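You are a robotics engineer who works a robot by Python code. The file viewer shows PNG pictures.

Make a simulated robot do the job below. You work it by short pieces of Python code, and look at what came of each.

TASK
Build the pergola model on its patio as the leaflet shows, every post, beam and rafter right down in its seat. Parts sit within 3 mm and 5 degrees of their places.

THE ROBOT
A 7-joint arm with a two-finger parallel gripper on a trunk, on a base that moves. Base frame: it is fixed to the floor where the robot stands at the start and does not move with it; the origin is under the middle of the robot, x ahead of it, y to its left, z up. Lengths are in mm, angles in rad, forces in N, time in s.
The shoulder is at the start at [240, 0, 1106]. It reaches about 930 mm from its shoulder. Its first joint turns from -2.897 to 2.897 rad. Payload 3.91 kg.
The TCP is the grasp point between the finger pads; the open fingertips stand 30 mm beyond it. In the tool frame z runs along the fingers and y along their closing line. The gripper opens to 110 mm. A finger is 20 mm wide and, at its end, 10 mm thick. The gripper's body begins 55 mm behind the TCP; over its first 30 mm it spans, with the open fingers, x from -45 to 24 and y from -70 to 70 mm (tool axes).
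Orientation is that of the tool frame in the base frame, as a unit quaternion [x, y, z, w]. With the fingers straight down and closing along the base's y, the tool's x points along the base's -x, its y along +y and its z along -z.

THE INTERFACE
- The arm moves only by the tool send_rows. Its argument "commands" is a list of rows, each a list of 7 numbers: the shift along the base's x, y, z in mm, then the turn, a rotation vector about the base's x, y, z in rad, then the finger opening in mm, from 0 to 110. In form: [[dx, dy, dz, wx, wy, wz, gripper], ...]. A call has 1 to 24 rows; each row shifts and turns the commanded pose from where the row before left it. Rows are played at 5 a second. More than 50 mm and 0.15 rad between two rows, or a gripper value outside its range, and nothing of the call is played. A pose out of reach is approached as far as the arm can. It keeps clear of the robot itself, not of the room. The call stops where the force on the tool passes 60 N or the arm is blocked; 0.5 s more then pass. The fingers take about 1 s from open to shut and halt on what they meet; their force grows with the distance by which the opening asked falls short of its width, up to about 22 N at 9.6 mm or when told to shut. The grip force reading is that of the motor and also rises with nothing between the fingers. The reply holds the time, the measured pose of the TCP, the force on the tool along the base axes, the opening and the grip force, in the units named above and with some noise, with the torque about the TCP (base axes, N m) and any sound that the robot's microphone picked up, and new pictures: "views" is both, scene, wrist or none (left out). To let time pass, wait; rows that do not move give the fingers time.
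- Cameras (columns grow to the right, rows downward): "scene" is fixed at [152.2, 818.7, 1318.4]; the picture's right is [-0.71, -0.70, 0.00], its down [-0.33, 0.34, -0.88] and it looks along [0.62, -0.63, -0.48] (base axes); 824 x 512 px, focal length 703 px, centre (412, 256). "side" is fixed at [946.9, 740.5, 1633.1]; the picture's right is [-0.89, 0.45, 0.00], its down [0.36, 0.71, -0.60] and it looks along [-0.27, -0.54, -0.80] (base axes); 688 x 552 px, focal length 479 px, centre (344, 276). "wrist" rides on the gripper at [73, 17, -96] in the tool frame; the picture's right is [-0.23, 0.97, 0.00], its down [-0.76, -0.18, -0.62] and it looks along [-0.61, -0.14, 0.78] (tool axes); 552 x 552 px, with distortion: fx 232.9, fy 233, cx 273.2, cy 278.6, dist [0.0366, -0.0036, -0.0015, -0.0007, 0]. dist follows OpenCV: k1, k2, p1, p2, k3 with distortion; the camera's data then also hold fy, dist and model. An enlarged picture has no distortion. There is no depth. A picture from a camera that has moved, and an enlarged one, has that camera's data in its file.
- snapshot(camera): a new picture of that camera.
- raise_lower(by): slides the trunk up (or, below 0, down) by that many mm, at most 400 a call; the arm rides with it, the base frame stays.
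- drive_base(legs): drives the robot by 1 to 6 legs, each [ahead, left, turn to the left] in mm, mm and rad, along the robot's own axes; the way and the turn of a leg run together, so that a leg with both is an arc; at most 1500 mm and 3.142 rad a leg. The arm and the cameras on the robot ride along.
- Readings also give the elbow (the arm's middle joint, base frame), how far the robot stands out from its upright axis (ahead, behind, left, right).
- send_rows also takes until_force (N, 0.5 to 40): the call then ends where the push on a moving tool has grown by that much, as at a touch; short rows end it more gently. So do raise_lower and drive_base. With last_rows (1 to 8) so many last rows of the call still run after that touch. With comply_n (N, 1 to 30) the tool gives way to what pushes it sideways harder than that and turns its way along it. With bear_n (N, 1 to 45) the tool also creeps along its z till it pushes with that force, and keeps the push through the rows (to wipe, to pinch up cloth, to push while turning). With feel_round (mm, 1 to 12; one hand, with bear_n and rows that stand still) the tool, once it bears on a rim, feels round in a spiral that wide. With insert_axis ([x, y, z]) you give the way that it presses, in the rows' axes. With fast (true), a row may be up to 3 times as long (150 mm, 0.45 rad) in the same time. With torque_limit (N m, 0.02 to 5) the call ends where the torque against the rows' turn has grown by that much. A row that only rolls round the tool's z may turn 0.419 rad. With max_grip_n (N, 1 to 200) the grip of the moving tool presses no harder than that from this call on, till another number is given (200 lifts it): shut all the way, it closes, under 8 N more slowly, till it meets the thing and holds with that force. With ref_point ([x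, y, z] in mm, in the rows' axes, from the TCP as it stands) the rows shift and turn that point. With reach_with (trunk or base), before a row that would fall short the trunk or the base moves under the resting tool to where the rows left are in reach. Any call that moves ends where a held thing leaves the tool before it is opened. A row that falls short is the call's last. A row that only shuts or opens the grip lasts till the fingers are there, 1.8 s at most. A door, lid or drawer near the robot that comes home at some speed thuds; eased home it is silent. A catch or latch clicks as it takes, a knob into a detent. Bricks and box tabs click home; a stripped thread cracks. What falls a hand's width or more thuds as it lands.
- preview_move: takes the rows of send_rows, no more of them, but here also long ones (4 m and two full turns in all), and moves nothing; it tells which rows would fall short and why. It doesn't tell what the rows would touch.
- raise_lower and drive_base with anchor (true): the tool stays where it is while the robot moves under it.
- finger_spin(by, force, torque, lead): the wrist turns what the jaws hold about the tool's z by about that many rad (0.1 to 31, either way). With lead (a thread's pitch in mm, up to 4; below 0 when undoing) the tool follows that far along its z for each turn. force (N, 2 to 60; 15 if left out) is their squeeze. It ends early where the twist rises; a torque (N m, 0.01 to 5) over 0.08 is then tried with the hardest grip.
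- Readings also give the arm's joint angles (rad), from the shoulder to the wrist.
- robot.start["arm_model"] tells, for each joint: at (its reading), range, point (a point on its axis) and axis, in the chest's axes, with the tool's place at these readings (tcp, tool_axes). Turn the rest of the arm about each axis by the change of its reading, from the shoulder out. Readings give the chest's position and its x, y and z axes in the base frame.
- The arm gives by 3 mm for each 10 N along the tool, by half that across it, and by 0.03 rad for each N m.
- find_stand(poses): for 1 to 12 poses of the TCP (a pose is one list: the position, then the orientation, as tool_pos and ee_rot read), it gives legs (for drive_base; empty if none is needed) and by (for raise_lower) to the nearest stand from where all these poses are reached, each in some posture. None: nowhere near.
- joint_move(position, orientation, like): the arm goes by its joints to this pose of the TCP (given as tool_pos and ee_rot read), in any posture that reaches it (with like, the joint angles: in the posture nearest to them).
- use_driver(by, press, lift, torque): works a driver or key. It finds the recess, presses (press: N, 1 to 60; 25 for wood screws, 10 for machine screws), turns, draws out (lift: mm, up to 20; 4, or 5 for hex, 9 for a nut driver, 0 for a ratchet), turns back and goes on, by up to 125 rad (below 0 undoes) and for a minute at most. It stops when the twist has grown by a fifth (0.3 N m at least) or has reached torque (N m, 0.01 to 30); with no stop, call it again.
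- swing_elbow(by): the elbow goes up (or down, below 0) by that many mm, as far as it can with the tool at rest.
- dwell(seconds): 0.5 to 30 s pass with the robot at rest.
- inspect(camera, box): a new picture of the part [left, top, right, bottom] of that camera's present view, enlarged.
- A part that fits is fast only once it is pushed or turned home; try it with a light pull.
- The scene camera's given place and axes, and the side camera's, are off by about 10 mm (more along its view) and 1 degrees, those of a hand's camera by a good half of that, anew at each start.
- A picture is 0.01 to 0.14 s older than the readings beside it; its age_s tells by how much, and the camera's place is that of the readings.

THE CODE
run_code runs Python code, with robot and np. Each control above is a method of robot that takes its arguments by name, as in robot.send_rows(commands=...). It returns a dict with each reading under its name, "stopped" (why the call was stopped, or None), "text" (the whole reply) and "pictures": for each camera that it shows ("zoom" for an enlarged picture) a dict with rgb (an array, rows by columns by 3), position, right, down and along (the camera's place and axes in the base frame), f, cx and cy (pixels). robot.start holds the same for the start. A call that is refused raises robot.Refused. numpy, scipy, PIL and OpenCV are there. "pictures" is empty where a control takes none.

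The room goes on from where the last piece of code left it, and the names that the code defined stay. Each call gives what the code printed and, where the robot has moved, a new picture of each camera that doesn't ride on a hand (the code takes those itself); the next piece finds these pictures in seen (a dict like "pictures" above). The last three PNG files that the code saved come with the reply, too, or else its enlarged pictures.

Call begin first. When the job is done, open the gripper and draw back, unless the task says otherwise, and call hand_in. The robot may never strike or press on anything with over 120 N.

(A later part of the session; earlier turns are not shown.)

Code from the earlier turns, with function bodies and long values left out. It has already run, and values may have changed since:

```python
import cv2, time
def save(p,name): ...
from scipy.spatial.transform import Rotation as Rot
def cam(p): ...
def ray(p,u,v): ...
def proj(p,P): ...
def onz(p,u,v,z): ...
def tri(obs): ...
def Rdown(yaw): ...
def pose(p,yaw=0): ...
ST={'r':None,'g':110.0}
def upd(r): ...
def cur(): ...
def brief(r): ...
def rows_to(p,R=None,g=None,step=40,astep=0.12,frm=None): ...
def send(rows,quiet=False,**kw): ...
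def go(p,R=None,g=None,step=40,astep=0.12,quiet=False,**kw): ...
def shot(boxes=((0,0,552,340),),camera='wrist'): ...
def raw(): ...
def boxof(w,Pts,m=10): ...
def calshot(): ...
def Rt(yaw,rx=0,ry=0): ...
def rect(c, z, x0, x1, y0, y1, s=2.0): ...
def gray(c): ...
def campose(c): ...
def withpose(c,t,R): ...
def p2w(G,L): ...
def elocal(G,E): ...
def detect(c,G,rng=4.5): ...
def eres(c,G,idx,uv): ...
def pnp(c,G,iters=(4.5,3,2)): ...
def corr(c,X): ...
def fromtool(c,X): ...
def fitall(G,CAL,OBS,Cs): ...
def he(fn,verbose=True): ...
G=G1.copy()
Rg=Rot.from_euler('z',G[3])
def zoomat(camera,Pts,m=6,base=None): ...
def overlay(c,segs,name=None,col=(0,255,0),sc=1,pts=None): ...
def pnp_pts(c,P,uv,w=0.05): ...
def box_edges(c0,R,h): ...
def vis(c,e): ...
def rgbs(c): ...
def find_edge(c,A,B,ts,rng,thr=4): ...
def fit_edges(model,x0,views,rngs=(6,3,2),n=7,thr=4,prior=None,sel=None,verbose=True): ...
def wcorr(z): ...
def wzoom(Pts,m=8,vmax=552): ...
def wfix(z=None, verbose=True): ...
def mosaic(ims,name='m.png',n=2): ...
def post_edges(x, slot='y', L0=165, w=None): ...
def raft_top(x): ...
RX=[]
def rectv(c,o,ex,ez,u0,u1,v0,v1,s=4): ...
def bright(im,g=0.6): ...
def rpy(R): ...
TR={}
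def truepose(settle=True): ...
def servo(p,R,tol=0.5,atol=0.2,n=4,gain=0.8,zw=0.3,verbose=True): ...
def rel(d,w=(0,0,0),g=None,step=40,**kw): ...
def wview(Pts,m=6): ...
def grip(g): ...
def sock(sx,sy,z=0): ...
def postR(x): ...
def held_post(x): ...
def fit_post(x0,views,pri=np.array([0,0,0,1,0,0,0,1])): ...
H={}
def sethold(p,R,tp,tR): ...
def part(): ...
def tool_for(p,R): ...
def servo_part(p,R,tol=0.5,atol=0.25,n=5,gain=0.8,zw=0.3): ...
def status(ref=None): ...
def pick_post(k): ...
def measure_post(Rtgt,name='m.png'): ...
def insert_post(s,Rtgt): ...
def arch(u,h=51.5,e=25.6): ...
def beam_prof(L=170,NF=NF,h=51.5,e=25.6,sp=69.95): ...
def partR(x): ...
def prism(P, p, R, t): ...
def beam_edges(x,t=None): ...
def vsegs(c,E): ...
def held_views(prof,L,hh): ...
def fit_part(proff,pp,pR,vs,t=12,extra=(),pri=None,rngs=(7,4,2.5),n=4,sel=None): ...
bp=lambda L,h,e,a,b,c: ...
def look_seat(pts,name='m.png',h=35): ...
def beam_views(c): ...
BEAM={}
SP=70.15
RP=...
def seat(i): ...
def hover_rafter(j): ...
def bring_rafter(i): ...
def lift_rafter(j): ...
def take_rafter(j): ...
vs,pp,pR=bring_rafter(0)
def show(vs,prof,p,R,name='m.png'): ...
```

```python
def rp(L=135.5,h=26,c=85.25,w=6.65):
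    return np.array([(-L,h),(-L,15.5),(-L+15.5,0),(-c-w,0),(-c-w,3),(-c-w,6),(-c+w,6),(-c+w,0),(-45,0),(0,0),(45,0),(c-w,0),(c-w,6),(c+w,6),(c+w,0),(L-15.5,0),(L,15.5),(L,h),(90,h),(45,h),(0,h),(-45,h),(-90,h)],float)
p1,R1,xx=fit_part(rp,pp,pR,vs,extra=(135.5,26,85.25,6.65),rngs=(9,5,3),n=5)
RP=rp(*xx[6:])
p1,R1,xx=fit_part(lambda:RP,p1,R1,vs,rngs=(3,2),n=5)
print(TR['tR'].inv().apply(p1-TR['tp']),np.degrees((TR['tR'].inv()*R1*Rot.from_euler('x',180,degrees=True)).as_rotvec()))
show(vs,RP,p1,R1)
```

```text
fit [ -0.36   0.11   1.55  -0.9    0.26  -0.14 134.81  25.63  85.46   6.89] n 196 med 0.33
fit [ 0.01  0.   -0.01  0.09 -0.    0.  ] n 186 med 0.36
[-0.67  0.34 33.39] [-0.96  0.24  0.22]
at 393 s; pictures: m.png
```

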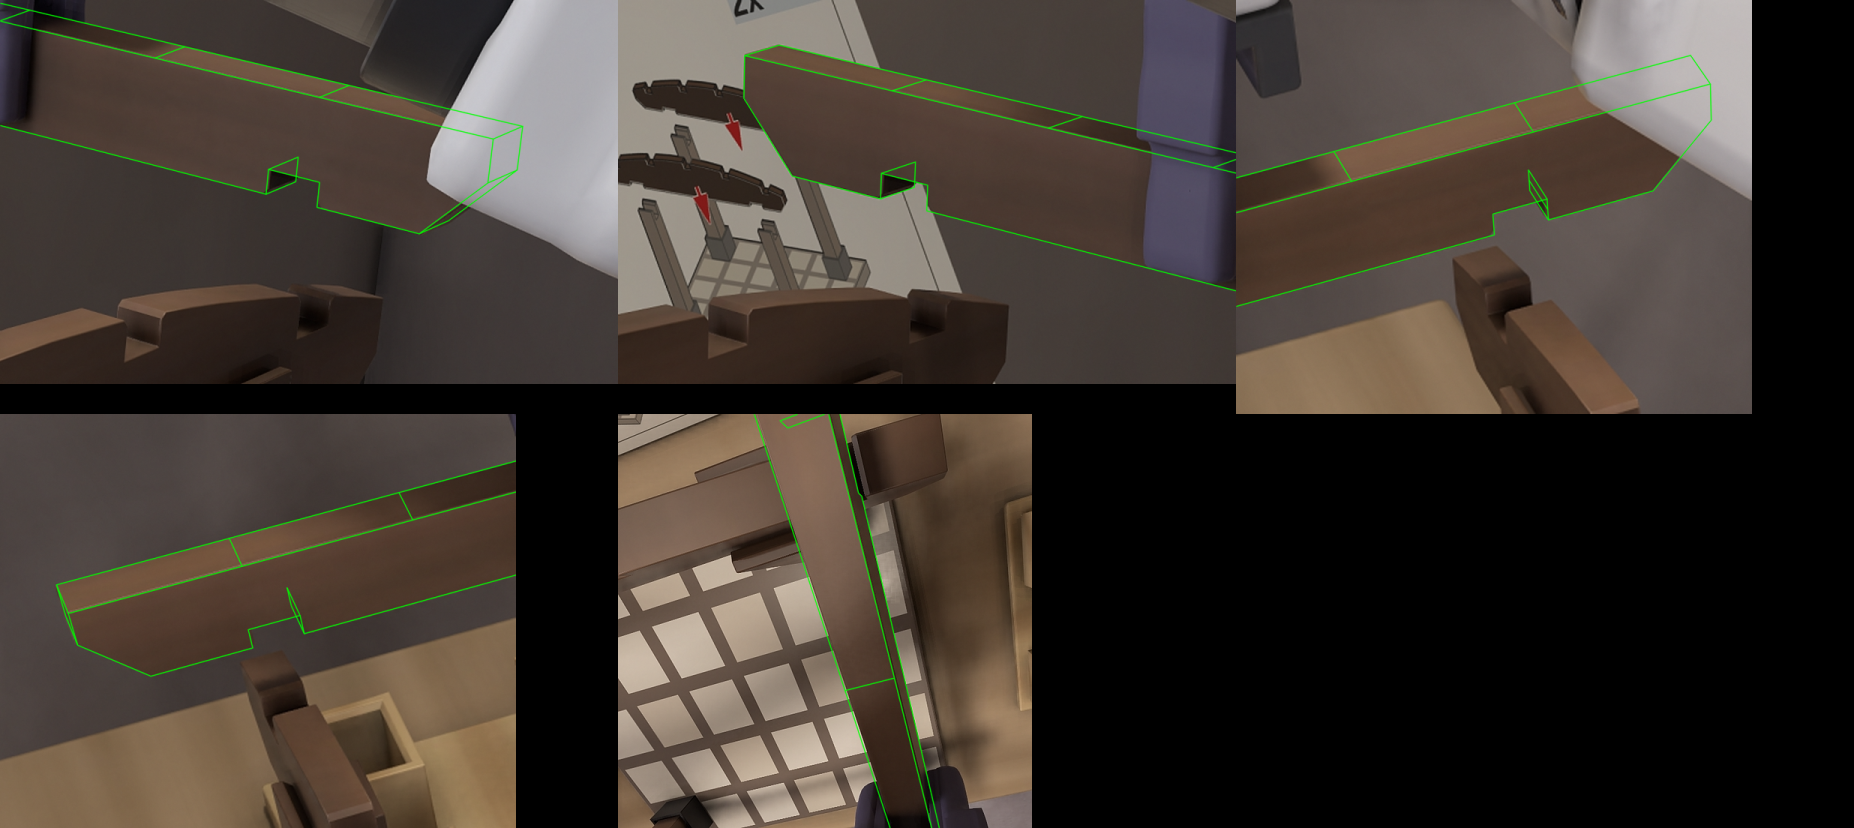

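```python
RP=rp(135.1,25.8,85.3,6.7)
def refine_rafter(vs,pp,pR):
    # roll is fixed by the pads
    e=(Rg.inv()*pR).as_euler('ZYX',degrees=True); troll=(Rg.inv()*TR['tR']*Rt(180).inv()).as_euler('ZYX',degrees=True)[2]
    pR=Rg*Rot.from_euler('ZYX',[e[0],e[1],troll],degrees=True)
    p1,R1,xx=fit_part(lambda:RP,pp,pR,vs,rngs=(9,5,3,2),n=5,pri=np.array([0,0,0,30,0,0]))
    print('in tool',TR['tR'].inv().apply(p1-TR['tp']),np.degrees((TR['tR'].inv()*R1*Rot.from_euler('x',180,degrees=True)).as_rotvec()))
    assert np.abs(xx[:3]).max()<3 and np.abs(xx[3:]).max()<1.2
    sethold(p1,R1,TR['tp'],TR['tR']); return p1,R1
def seat_rafter(i):
    c,Rs=seat(i)
    for k in range(2):
        e=servo_part(c+[0,0,15],Rs,tol=0.5,atol=0.3,n=6,gain=0.7)
        if np.linalg.norm(e[:2])<0.9: break
    else: return False
    r=rel((0,0,-8),step=1,until_force=4); status(c)
    if r['stopped'] or np.linalg.norm((part()[0]-c)[:2])>1.5: return False
    r=rel((0,0,-13),step=1,until_force=6); status(c)
    return part()[0][2]-c[2]<1.3
p1,R1=refine_rafter(vs,pp,pR)
ok=seat_rafter(0); print(ok)
c,Rs=seat(0); _=look_seat([c+Rs.apply([a,0,0]) for a in(85,-85)],h=30)
```

```text
fit [-0.49  0.06  1.32 -0.    0.18 -0.03] n 183 med 0.35
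in tool [-0.81  0.39 33.61] [-0.    0.32  0.1 ]
servo_part it 1 err [0.29 0.17 0.08] rot [-0.23 -0.06  0.13] fix True 230 0.027
t 396.8 pos [ 716.8  -55.  1002.7] rpy [  0.35  -0.22 178.05] F [-0.3  0.1  0.9] T [-0.04  0.   -0.01] gap 11.0 gf 21.9 stop None
part [ 0.67 -0.4   6.89] rot [-0.21 -0.08  0.2 ] F [-0.11  0.26 -0.63] T [0.01 0.   0.03] gap 11.0 fix True 229
t 400.1 pos [715.9 -52.3 996.3] rpy [  0.24  -0.45 178.05] F [0.4 0.4 0.8] T [ 0.02  0.08 -0.01] gap 11.0 gf 22.2 stop stopped in row 12: the force on the tool changed by as much as was asked; the commanded pose now lies on the row's line, as far along as the tool got
part [-0.1  -0.64 -0.04] rot [-0.18  0.02  0.15] F [0.23 0.19 0.95] T [ 0.    0.06 -0.05] gap 11.0 fix True 229
True
at 401 s; pictures: scene, side, m.png
```

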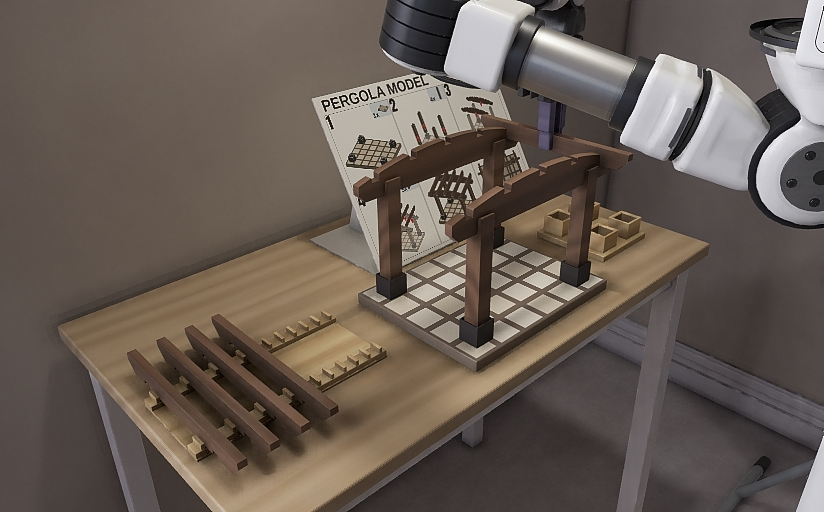

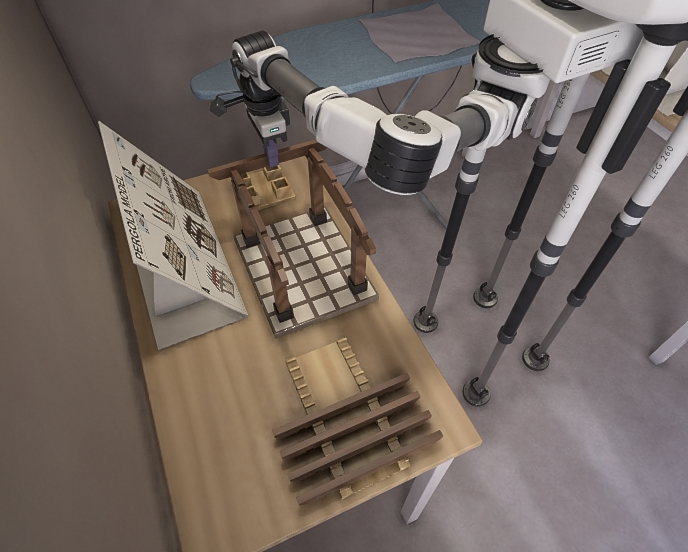

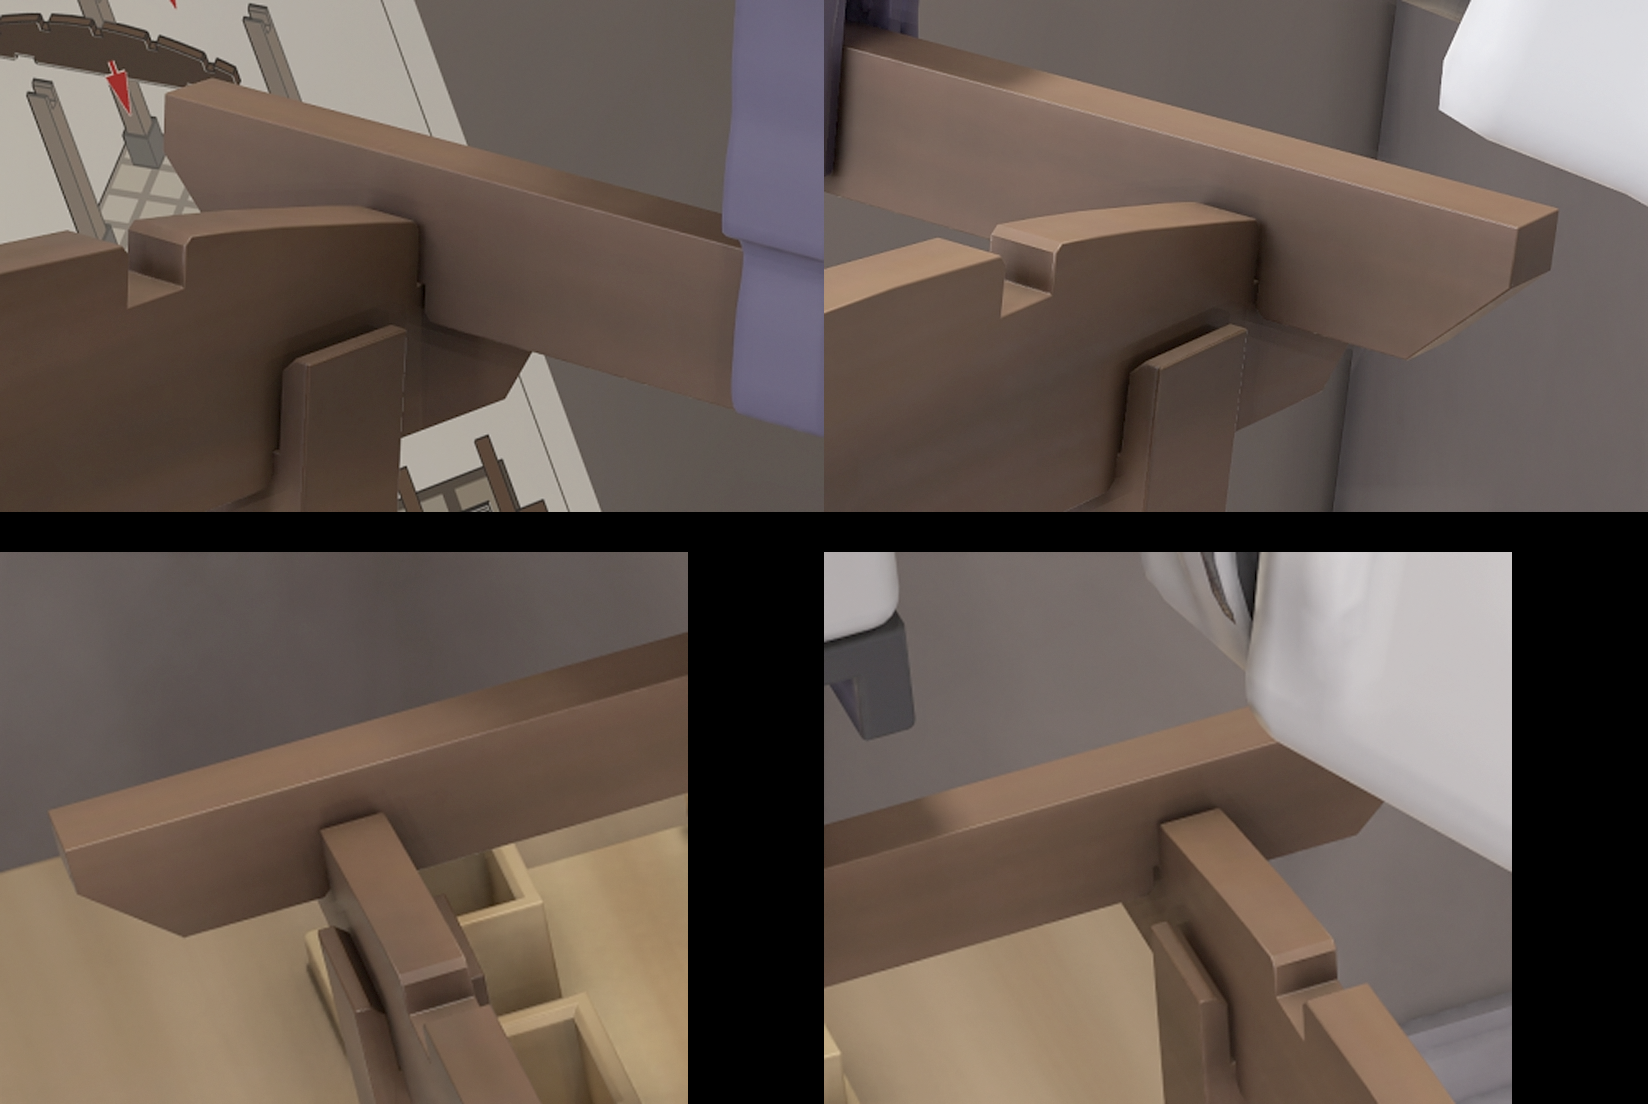

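```python
def release():
    grip(30); r=rel((0,0,45),step=9,until_force=5); assert not r['stopped']
    p,R=cur(); go((p[0],p[1],1085),R,quiet=True)
release(); hover_rafter(1); take_rafter(1); vs,pp,pR=bring_rafter(1)
p1,R1=refine_rafter(vs,pp,pR); show(vs,RP,p1,R1)
```

```text
t 401.9 pos [716.  -52.3 996.4] rpy [  0.24  -0.45 178.05] F [-1.2 -0.3 -0.8] T [0.02 0.05 0.02] gap 30.1 gf 0.1 stop None
t 404.1 pos [ 716.   -53.2 1039.8] rpy [  0.24  -0.34 177.94] F [ 0.1 -0.1 -0.9] T [ 0.    0.01 -0.02] gap 30.1 gf 0.0 stop None
servo it 1 err [-0.84 -0.32  1.86] rot [-0.06  0.15  0.36] fix True 127
t 411.3 pos [788.4 430.8 910.7] rpy [  0.23  -0.11 177.82] F [ 0.4 -0.2  0.4] T [-0.02  0.01 -0.03] gap 26.2 gf 0.1 stop None
t 414.0 pos [788.3 431.1 855.4] rpy [  0.12  -0.11 177.82] F [ 0.1 -1.2 -0.1] T [0.03 0.   0.01] gap 26.2 gf 0.1 stop None
[-1.332, 1.567, 1.682, 1.607, 1.574, 1.463, -0.239] [434.7, 490.6, 1098.8]
servo it 2 err [-1.13 -1.38  0.07] rot [ 0.26 -0.2  -0.17] fix False 3
t 418.8 pos [789.2 433.2 806.2] rpy [ -0.23   0.11 177.36] F [-0.7  0.4  0.2] T [-0.02 -0.01 -0.01] gap 26.2 gf 0.1 stop None
servo it 0 err [-0.23 -0.12  0.71] rot [ 0.28 -0.24 -0.13] fix False 0
t 420.5 pos [789.1 433.1 806.5] rpy [ -0.23   0.22 177.36] F [-0.8 -0.8 -0.9] T [-0.02  0.02 -0.02] gap 15.0 gf 0.0 stop None
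t 421.7 pos [789.1 433.1 806.4] rpy [ -0.23   0.22 177.36] F [-0.2  0.4 -0.9] T [-0.03  0.01  0.02] gap 10.9 gf 22.0 stop None
[ 0.11  0.44 34.98] False [0.17, 0.33, 0.13]
t 424.4 pos [789.  430.9 851.1] rpy [ -0.23   0.22 177.36] F [-0.2 -1.1 -0.5] T [0.01 0.03 0.01] gap 10.9 gf 22.1 stop None
t 430.3 pos [ 718.7   20.3 1081.4] rpy [ -0.11  -0.   177.94] F [0.5 1.1 0.5] T [-0.02  0.06 -0.02] gap 10.9 gf 21.9 stop None
servo_part it 1 err [-0.13  0.34  0.26] rot [-0.17  0.23 -0.21] fix True 191 0.036
[-0.735, 1.888, 1.386, 2.004, 1.206, 1.599, -1.26] [591.2, 354.6, 1228.0]
fit [-0.08  0.01  0.62  0.    0.02 -0.18] n 201 med 0.34
in tool [ 0.04  0.44 34.37] [ 0.   -0.24  0.05]
at 432 s; pictures: scene, side, w.png, m.png
```

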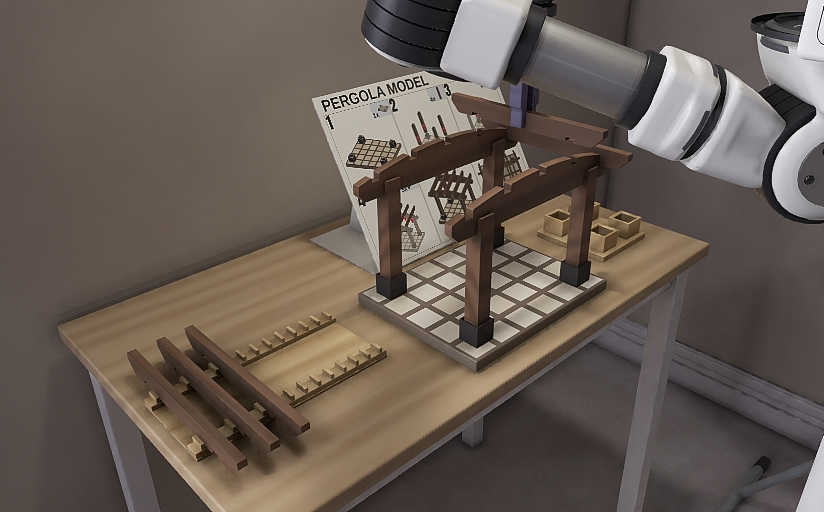

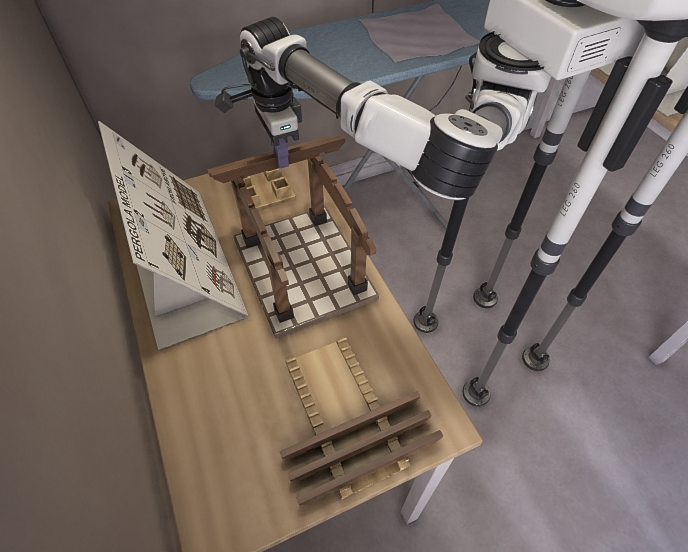

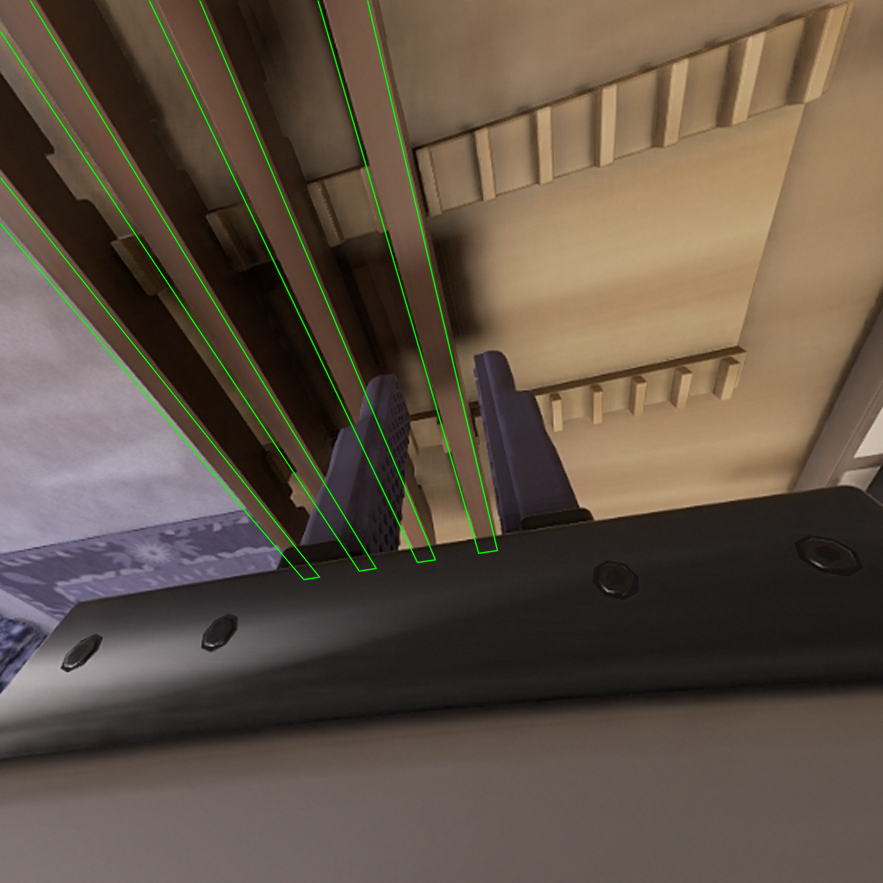

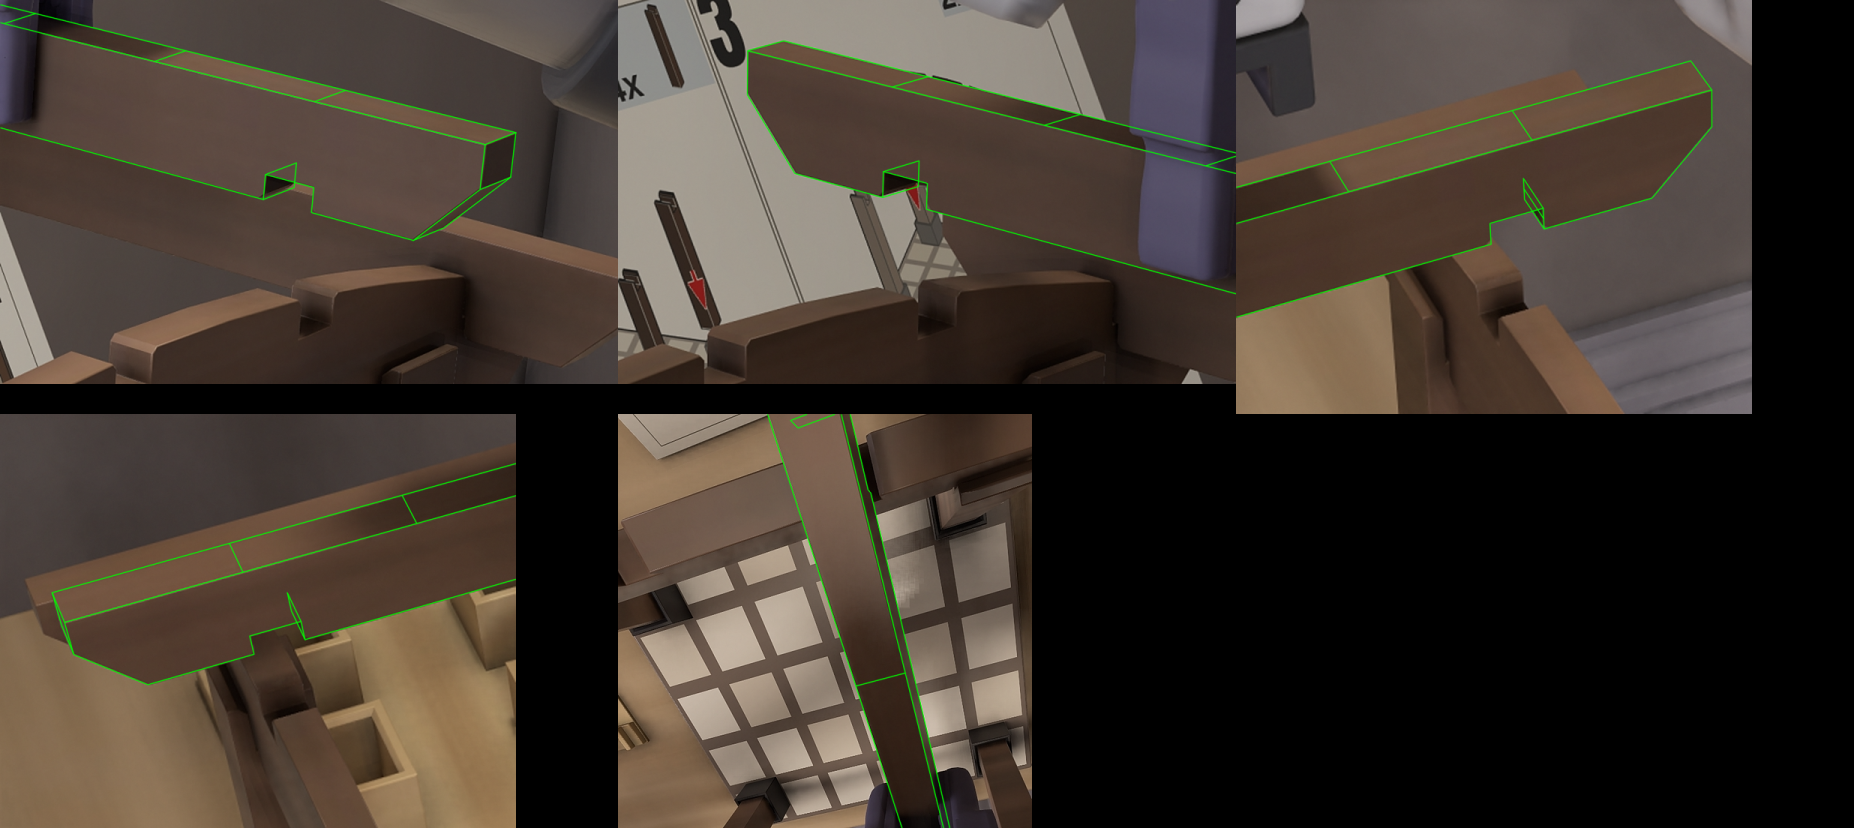

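```python
ok=seat_rafter(1); print(ok)
c,Rs=seat(1); _=look_seat([c+Rs.apply([a,0,0]) for a in(85,-85)],h=30)
```

```text
servo_part it 6 err [ 0.22  0.46 -0.42] rot [-0.25 -0.11 -0.4 ] fix True 201 0.029
t 440.7 pos [ 718.3   16.2 1016. ] rpy [ -0.13   0.68 177.59] F [-0.2  0.1 -0.2] T [-0.01  0.01  0.05] gap 10.9 gf 22.0 stop None
part [0.5  0.19 7.17] rot [ 0.11 -0.34 -0.24] F [-0.18 -0.23 -0.71] T [0.01 0.01 0.  ] gap 10.9 fix True 217
t 443.8 pos [ 717.1   17.6 1010. ] rpy [ -0.01   0.34 177.48] F [ 0.3 -0.8  0.4] T [-0.03  0.01  0.  ] gap 10.9 gf 21.5 stop stopped in row 11: the force on the tool changed by as much as was asked; the commanded pose now lies on the row's line, as far along as the tool got
part [-0.21 -0.01  0.32] rot [ 0.06 -0.03 -0.25] F [-0.3   0.15 -0.04] T [-0.02 -0.02 -0.01] gap 10.9 fix True 194
True
at 444 s; pictures: scene, side, m.png
```

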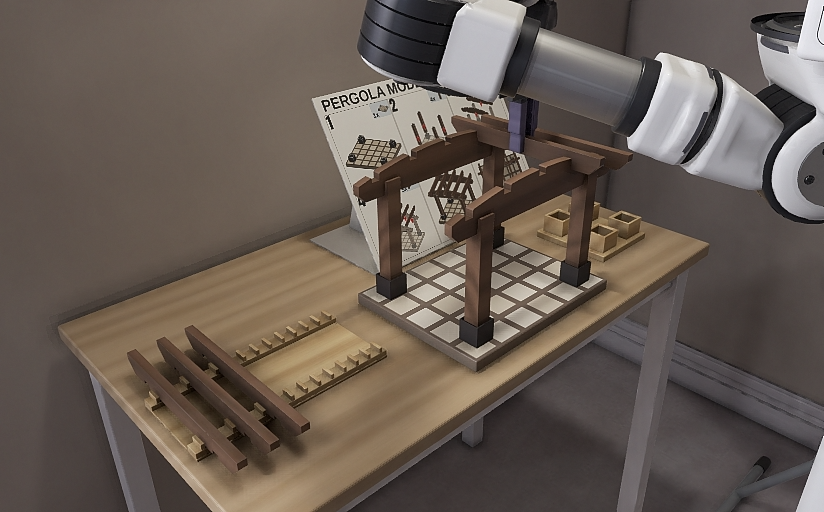

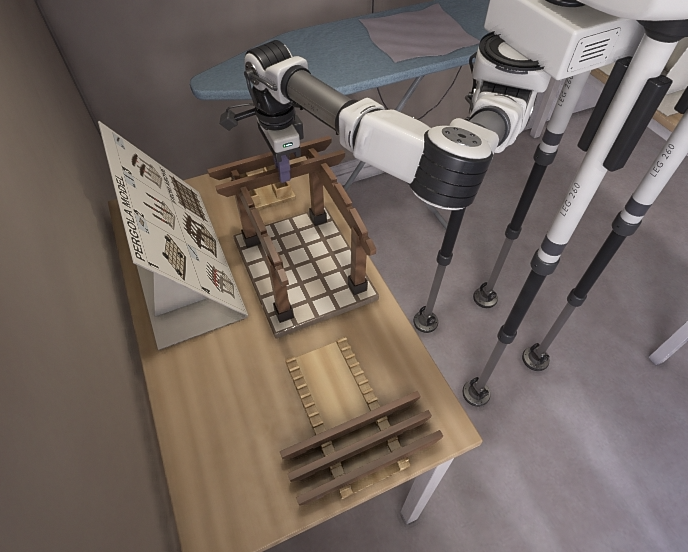

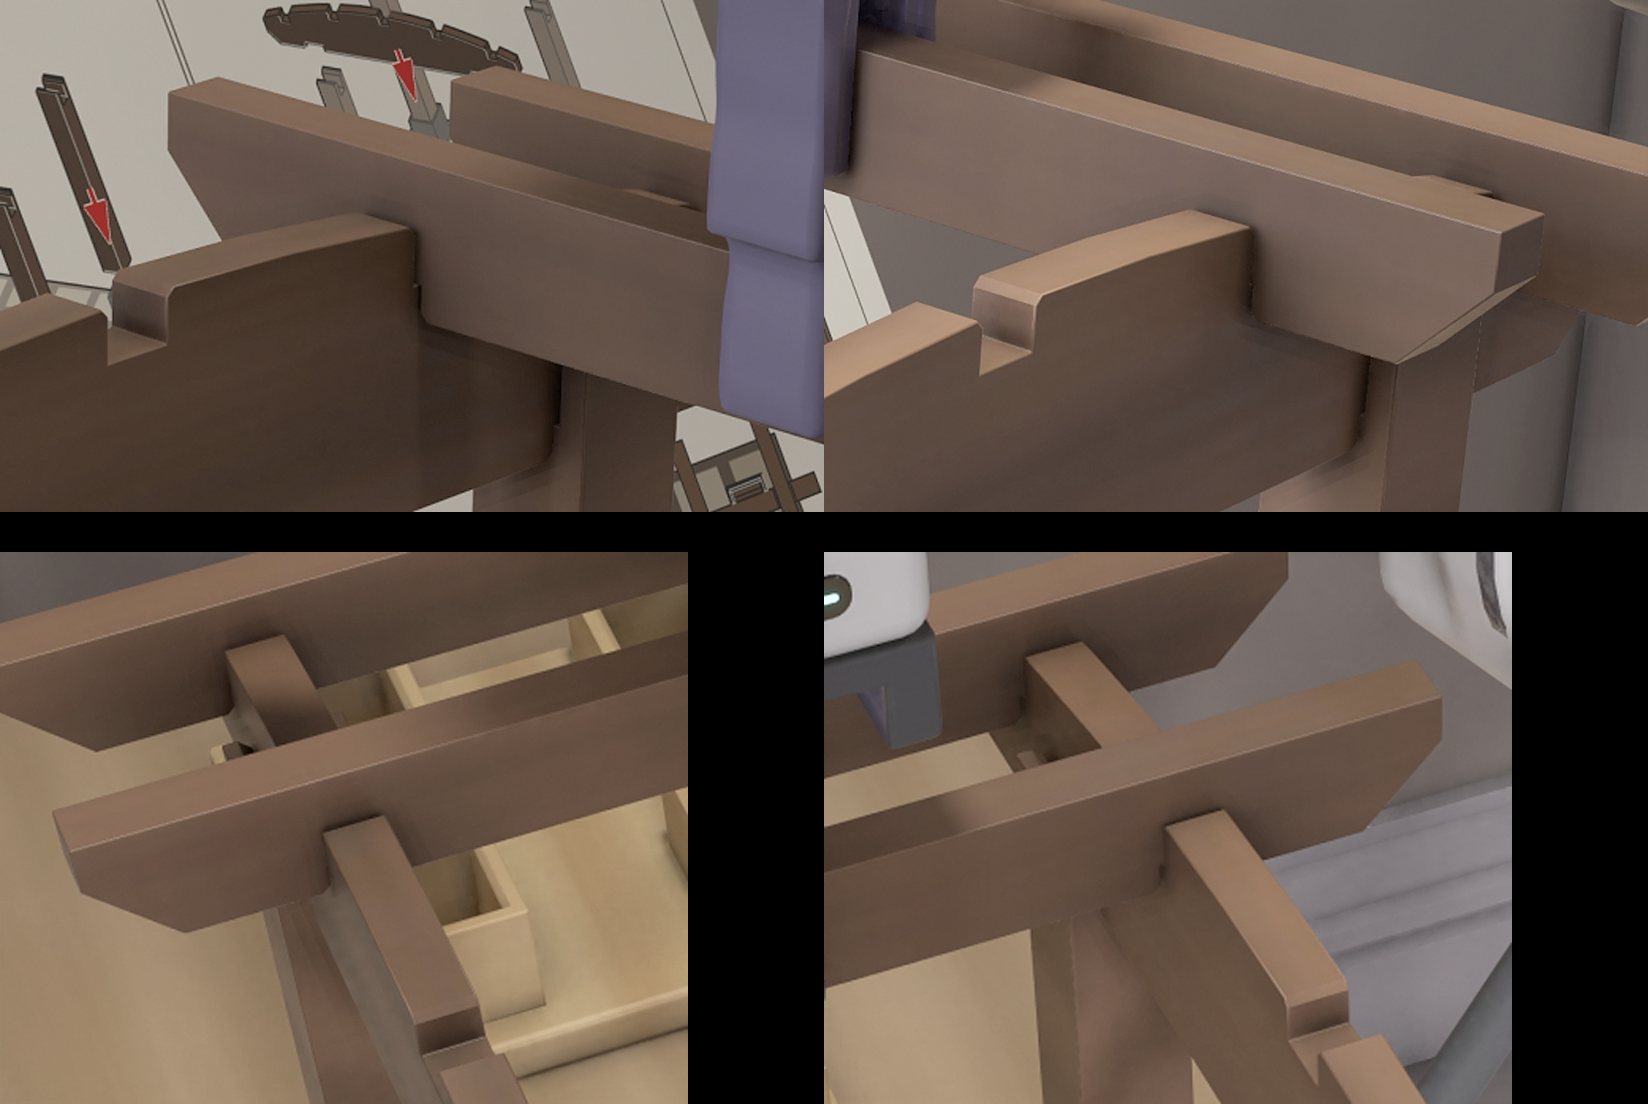

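```python
release(); hover_rafter(2); take_rafter(2); vs,pp,pR=bring_rafter(2)
p1,R1=refine_rafter(vs,pp,pR); show(vs,RP,p1,R1,'w.png')
ok=seat_rafter(2); print(ok)
c,Rs=seat(2); _=look_seat([c+Rs.apply([a,0,0]) for a in(85,-85)],h=30)
```

```text
t 445.6 pos [ 716.9   17.8 1010.1] rpy [  0.33   0.58 177.48] F [-0.4  0.6 -0.3] T [-0.01  0.   -0.02] gap 30.2 gf 0.2 stop None
t 447.8 pos [ 717.7   17.4 1055.5] rpy [  0.33   0.58 177.48] F [-0.5  0.5 -0.9] T [-0.01  0.01  0.01] gap 30.2 gf 0.1 stop None
servo it 1 err [-0.02 -0.15 -0.45] rot [ 0.29  0.11 -0.01] fix True 79
t 454.4 pos [791.8 473.3 909.8] rpy [ -0.23  -0.12 177.59] F [ 0.1 -0.4  0.9] T [-0.01 -0.02  0.01] gap 26.3 gf 0.1 stop None
t 457.0 pos [791.9 470.3 856.9] rpy [ -0.23  -0.   177.59] F [-0.4  0.  -0.1] T [ 0.02  0.   -0.02] gap 26.3 gf 0.1 stop None
[-1.34, 1.524, 1.637, 1.508, 1.616, 1.504, -0.126] [431.2, 496.2, 1086.0]
servo it 1 err [-0.48 -0.14 -0.29] rot [0.25 0.07 0.05] fix False 0
t 460.9 pos [789.5 472.7 805.2] rpy [ -0.23  -0.   177.59] F [ 0.4 -0.1 -0.3] T [0.02 0.   0.02] gap 26.3 gf 0.0 stop None
servo it 0 err [-1.04  0.23 -0.2 ] rot [ 0.22  0.02 -0.02] fix False 0
t 462.6 pos [789.3 472.9 805. ] rpy [  0.22   0.35 177.48] F [ 0.2 -0.4  0.3] T [0.   0.02 0.03] gap 15.1 gf 0.0 stop None
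t 463.8 pos [789.4 472.9 805. ] rpy [  0.22   0.35 177.48] F [ 0.3 -0.6 -0.1] T [ 0.05 -0.01 -0.03] gap 11.3 gf 22.3 stop None
[ 0.87  0.21 33.9 ] False [0.07, -0.58, 0.14]
t 466.6 pos [789.6 473.6 852.1] rpy [  0.22   0.35 177.48] F [-0.5  0.4 -1.1] T [-0.02  0.   -0.03] gap 11.3 gf 21.8 stop None
t 472.2 pos [ 719.2   87.  1083.1] rpy [  0.22   0.35 178.17] F [-0.3 -0.1  0.7] T [ 0.    0.   -0.01] gap 11.3 gf 21.7 stop None
servo_part it 2 err [ 0.96 -0.24 -0.28] rot [0.01 0.06 0.1 ] fix True 191 0.037
[-0.93, 1.901, 1.356, 2.046, 1.183, 1.597, -1.121] [546.3, 405.7, 1229.3]
fit [-0.29 -0.02  0.75 -0.    0.05 -0.1 ] n 222 med 0.32
in tool [ 0.59  0.47 33.15] [-0.   -0.34  0.08]
servo_part it 6 err [ 0.14 -0.68 -0.02] rot [ 0.2  -0.2  -0.01] fix True 207 0.051
t 483.5 pos [ 719.2   87.3 1018.2] rpy [  0.22   0.23 177.82] F [-0.4  0.   0.2] T [0.02 0.01 0.02] gap 11.3 gf 22.1 stop None
part [-0.63  0.39  6.57] rot [-0.21  0.15  0.04] F [ 0.2  -0.35 -0.62] T [ 0.01  0.03 -0.01] gap 11.3 fix True 192
t 486.6 pos [ 719.2   86.7 1014.1] rpy [  0.22   0.35 177.82] F [ 0.6 -0.7  0.3] T [-0.01 -0.06  0.  ] gap 11.3 gf 21.8 stop stopped in row 10: the force on the tool changed by as much as was asked; the commanded pose now lies on the row's line, as far along as the tool got
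part [-0.66  0.54  0.26] rot [-0.2   0.05  0.03] F [ 0.59 -0.79  0.22] T [ 0.01  0.04 -0.03] gap 11.3 fix True 210
True
at 487 s; pictures: scene, side, w.png, m.png
```

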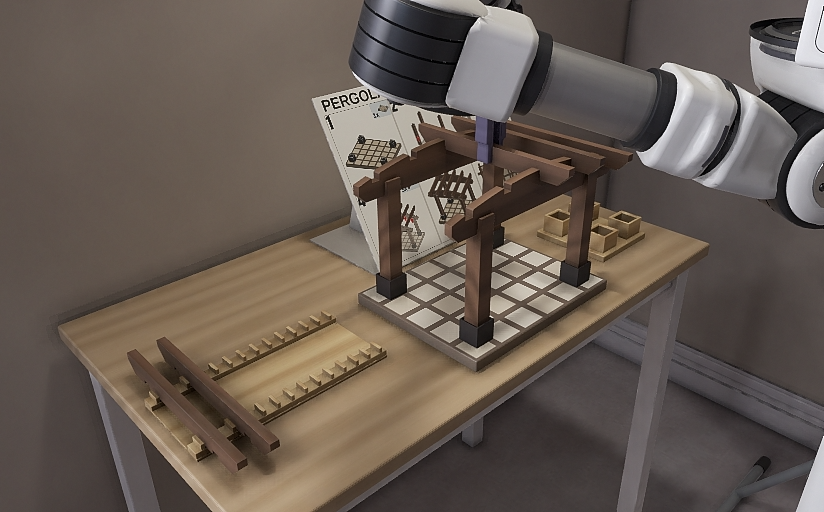

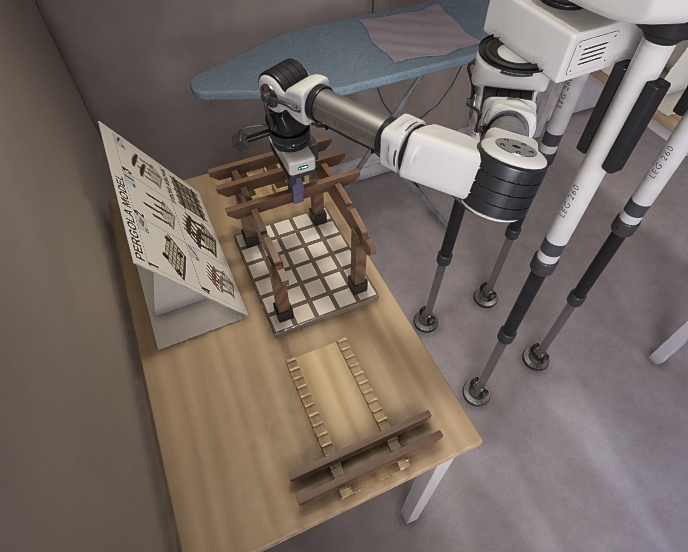

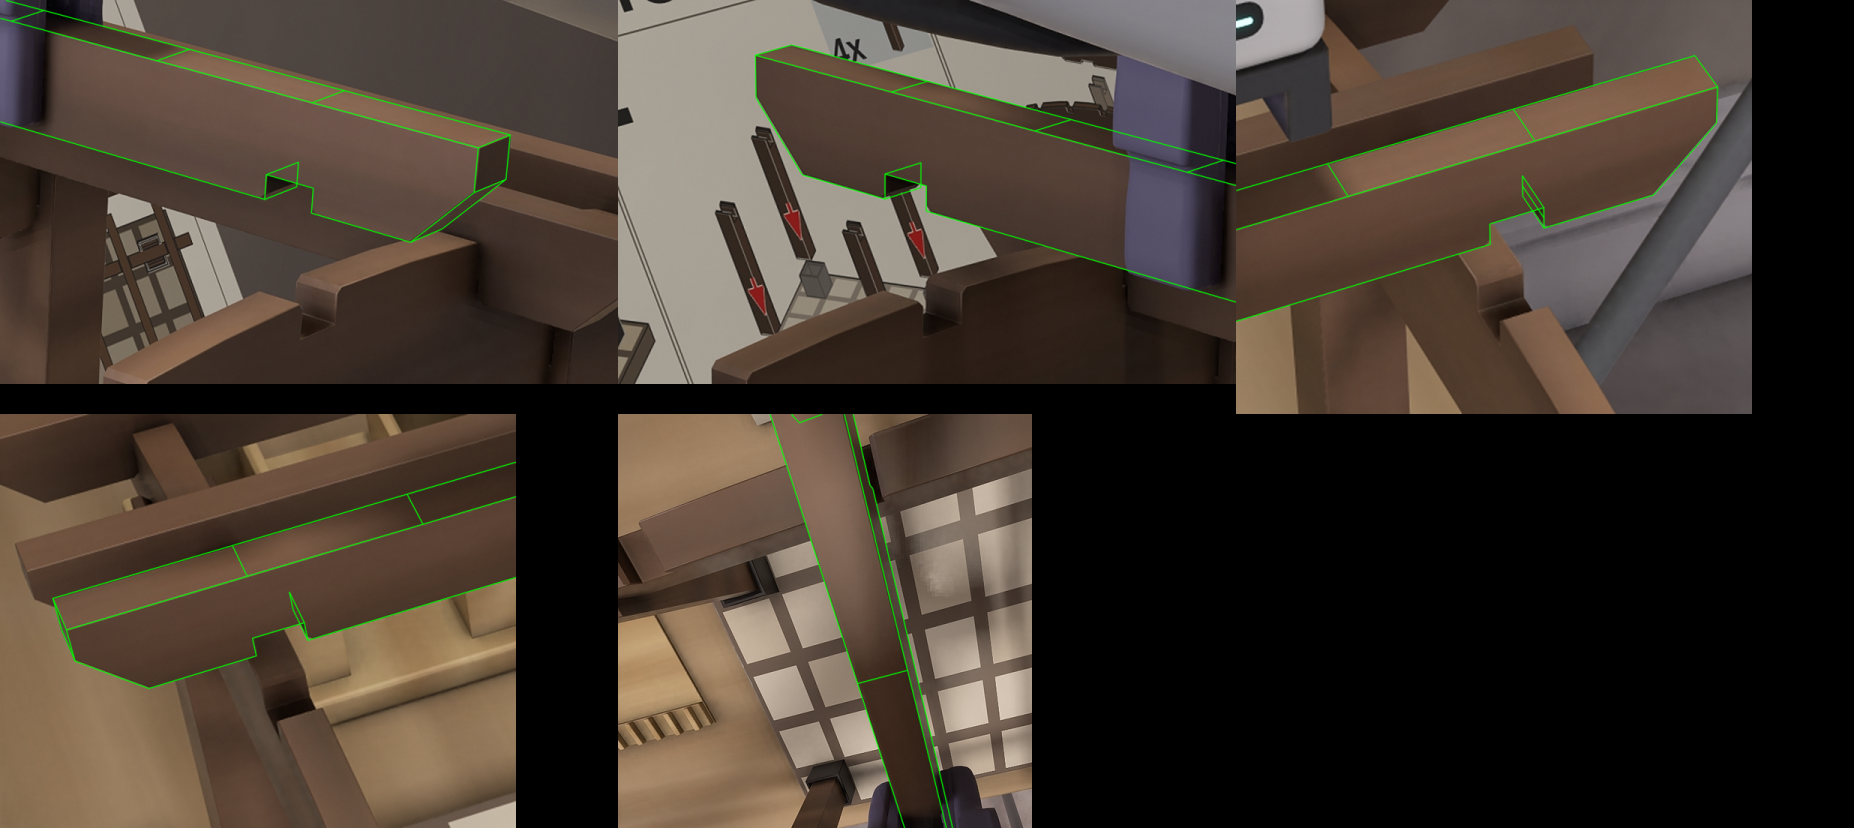

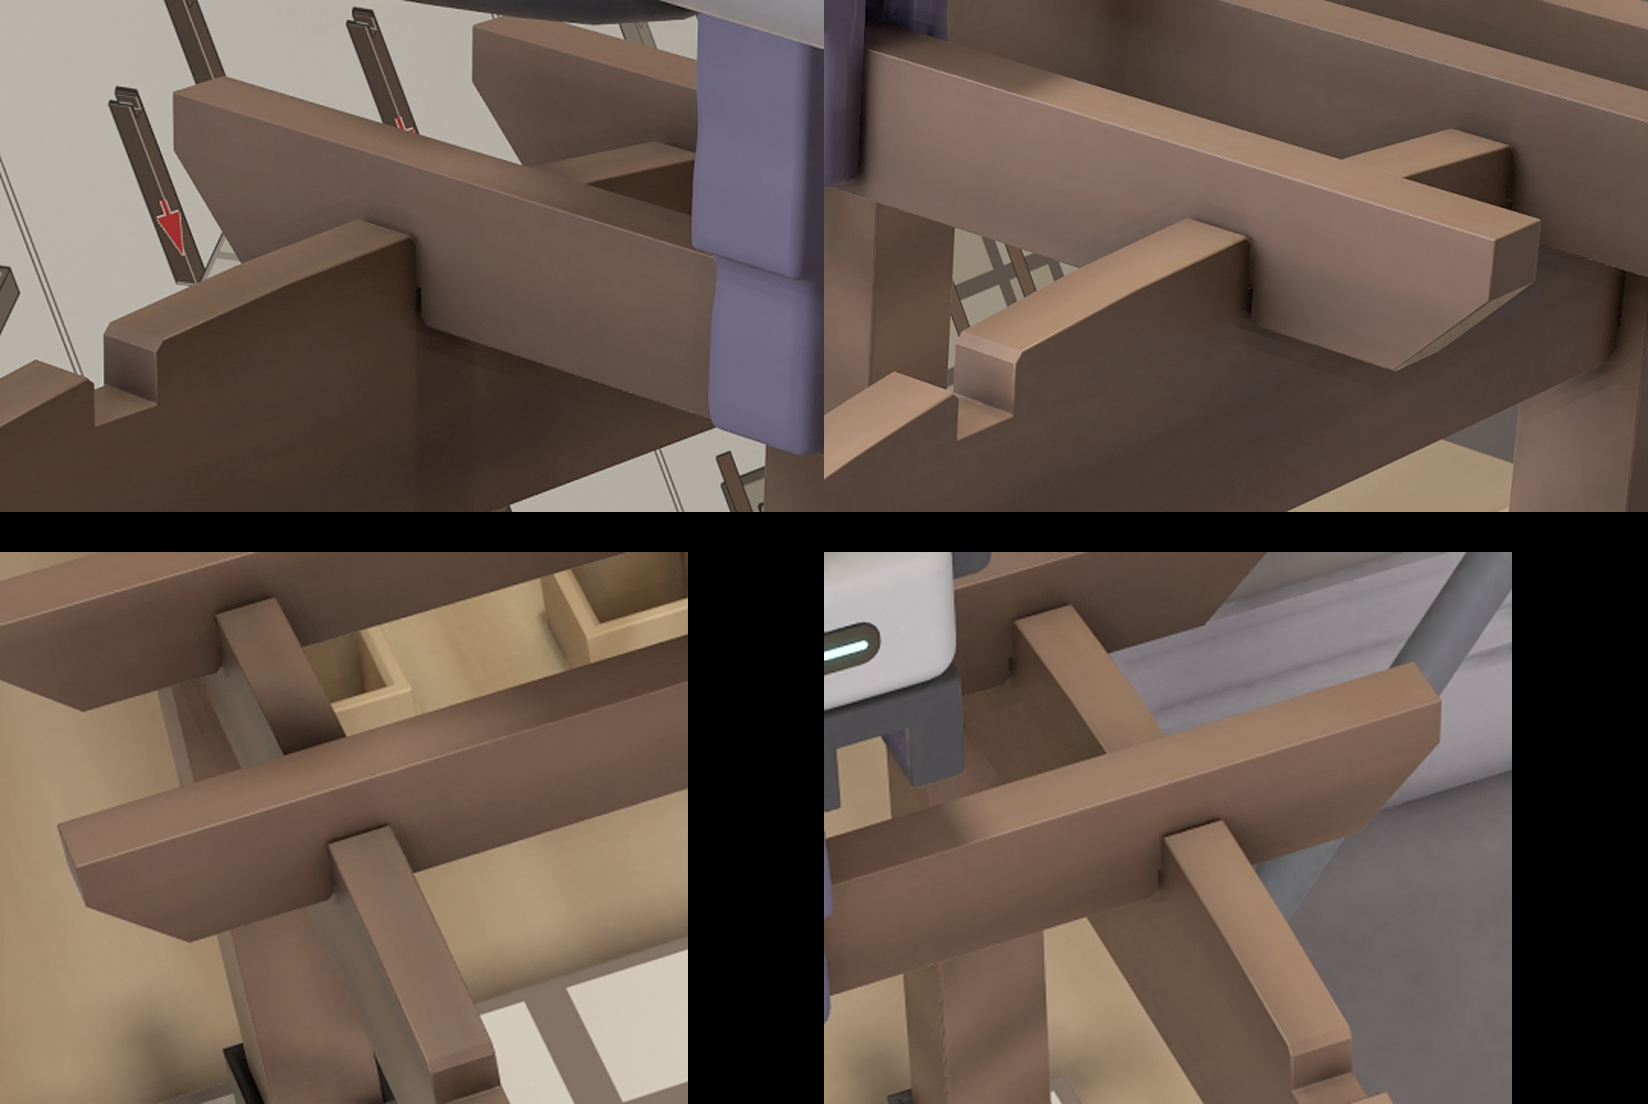

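```python
release(); hover_rafter(3); take_rafter(3); vs,pp,pR=bring_rafter(3)
p1,R1=refine_rafter(vs,pp,pR); show(vs,RP,p1,R1,'w.png')
```

```text
t 488.3 pos [ 719.3   86.7 1014.1] rpy [  0.22   0.35 177.82] F [ 0.5 -0.2  0. ] T [ 0.02  0.02 -0.01] gap 29.8 gf 0.1 stop None
t 490.5 pos [ 718.8   87.8 1057.4] rpy [  0.22   0.35 177.82] F [ 0.3 -0.4  0.6] T [0.01 0.01 0.03] gap 29.8 gf 0.0 stop None
servo it 1 err [ 0.28 -1.05  0.58] rot [-0.1   0.16 -0.25] fix True 48
t 497.2 pos [793.8 512.3 907.8] rpy [  0.23  -0.22 177.36] F [ 0.6  0.4 -0.5] T [-0.02 -0.01 -0.01] gap 26.0 gf 0.0 stop None
t 499.8 pos [794.5 513.3 855.6] rpy [  0.23  -0.22 177.36] F [ 0.  -0.1 -0.1] T [ 0.01 -0.01  0.  ] gap 26.0 gf 0.0 stop None
[-1.333, 1.546, 1.658, 1.377, 1.574, 1.484, 0.0] [434.4, 495.7, 1089.4]
servo it 2 err [-0.42 -1.19 -0.25] rot [ 0.18 -0.27  0.29] fix False 0
t 504.5 pos [791.  512.9 804.5] rpy [ -0.12   0.23 177.82] F [-0.8 -1.2 -1. ] T [-0.01 -0.04 -0.01] gap 26.0 gf 0.0 stop None
servo it 0 err [-0.86  0.12 -0.84] rot [ 0.18 -0.21  0.27] fix False 0
t 505.9 pos [791.4 512.5 804.6] rpy [ -0.12   0.23 177.82] F [-0.2  0.   0. ] T [ 0.04  0.01 -0.02] gap 15.4 gf 0.1 stop None
t 507.1 pos [791.4 512.6 804.5] rpy [ -0.12   0.23 177.82] F [-0.1  0.4  0.9] T [0.03 0.03 0.  ] gap 11.3 gf 21.7 stop None
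[ 0.76  0.65 33.32] False [0.11, -0.18, 0.12]
t 509.9 pos [792.2 511.4 848.6] rpy [ -0.12   0.23 177.82] F [ 0.3 -0.3 -0.1] T [0.01 0.05 0.04] gap 11.3 gf 22.7 stop None
t 515.0 pos [ 720.6  157.9 1084.8] rpy [ -0.23   0.11 178.05] F [-0.3  1.  -0.3] T [ 0.   -0.02  0.01] gap 11.3 gf 21.6 stop None
servo_part it 1 err [ 0.   -0.33  0.19] rot [0.13 0.13 0.04] fix True 176 0.041
[-1.105, 1.904, 1.365, 2.061, 1.185, 1.59, -0.962] [497.5, 441.7, 1230.0]
fit [-0.57  0.05  0.59 -0.   -0.    0.06] n 215 med 0.37
in tool [ 0.2   0.4  32.72] [-0.   -0.2   0.21]
at 517 s; pictures: scene, side, w.png
```

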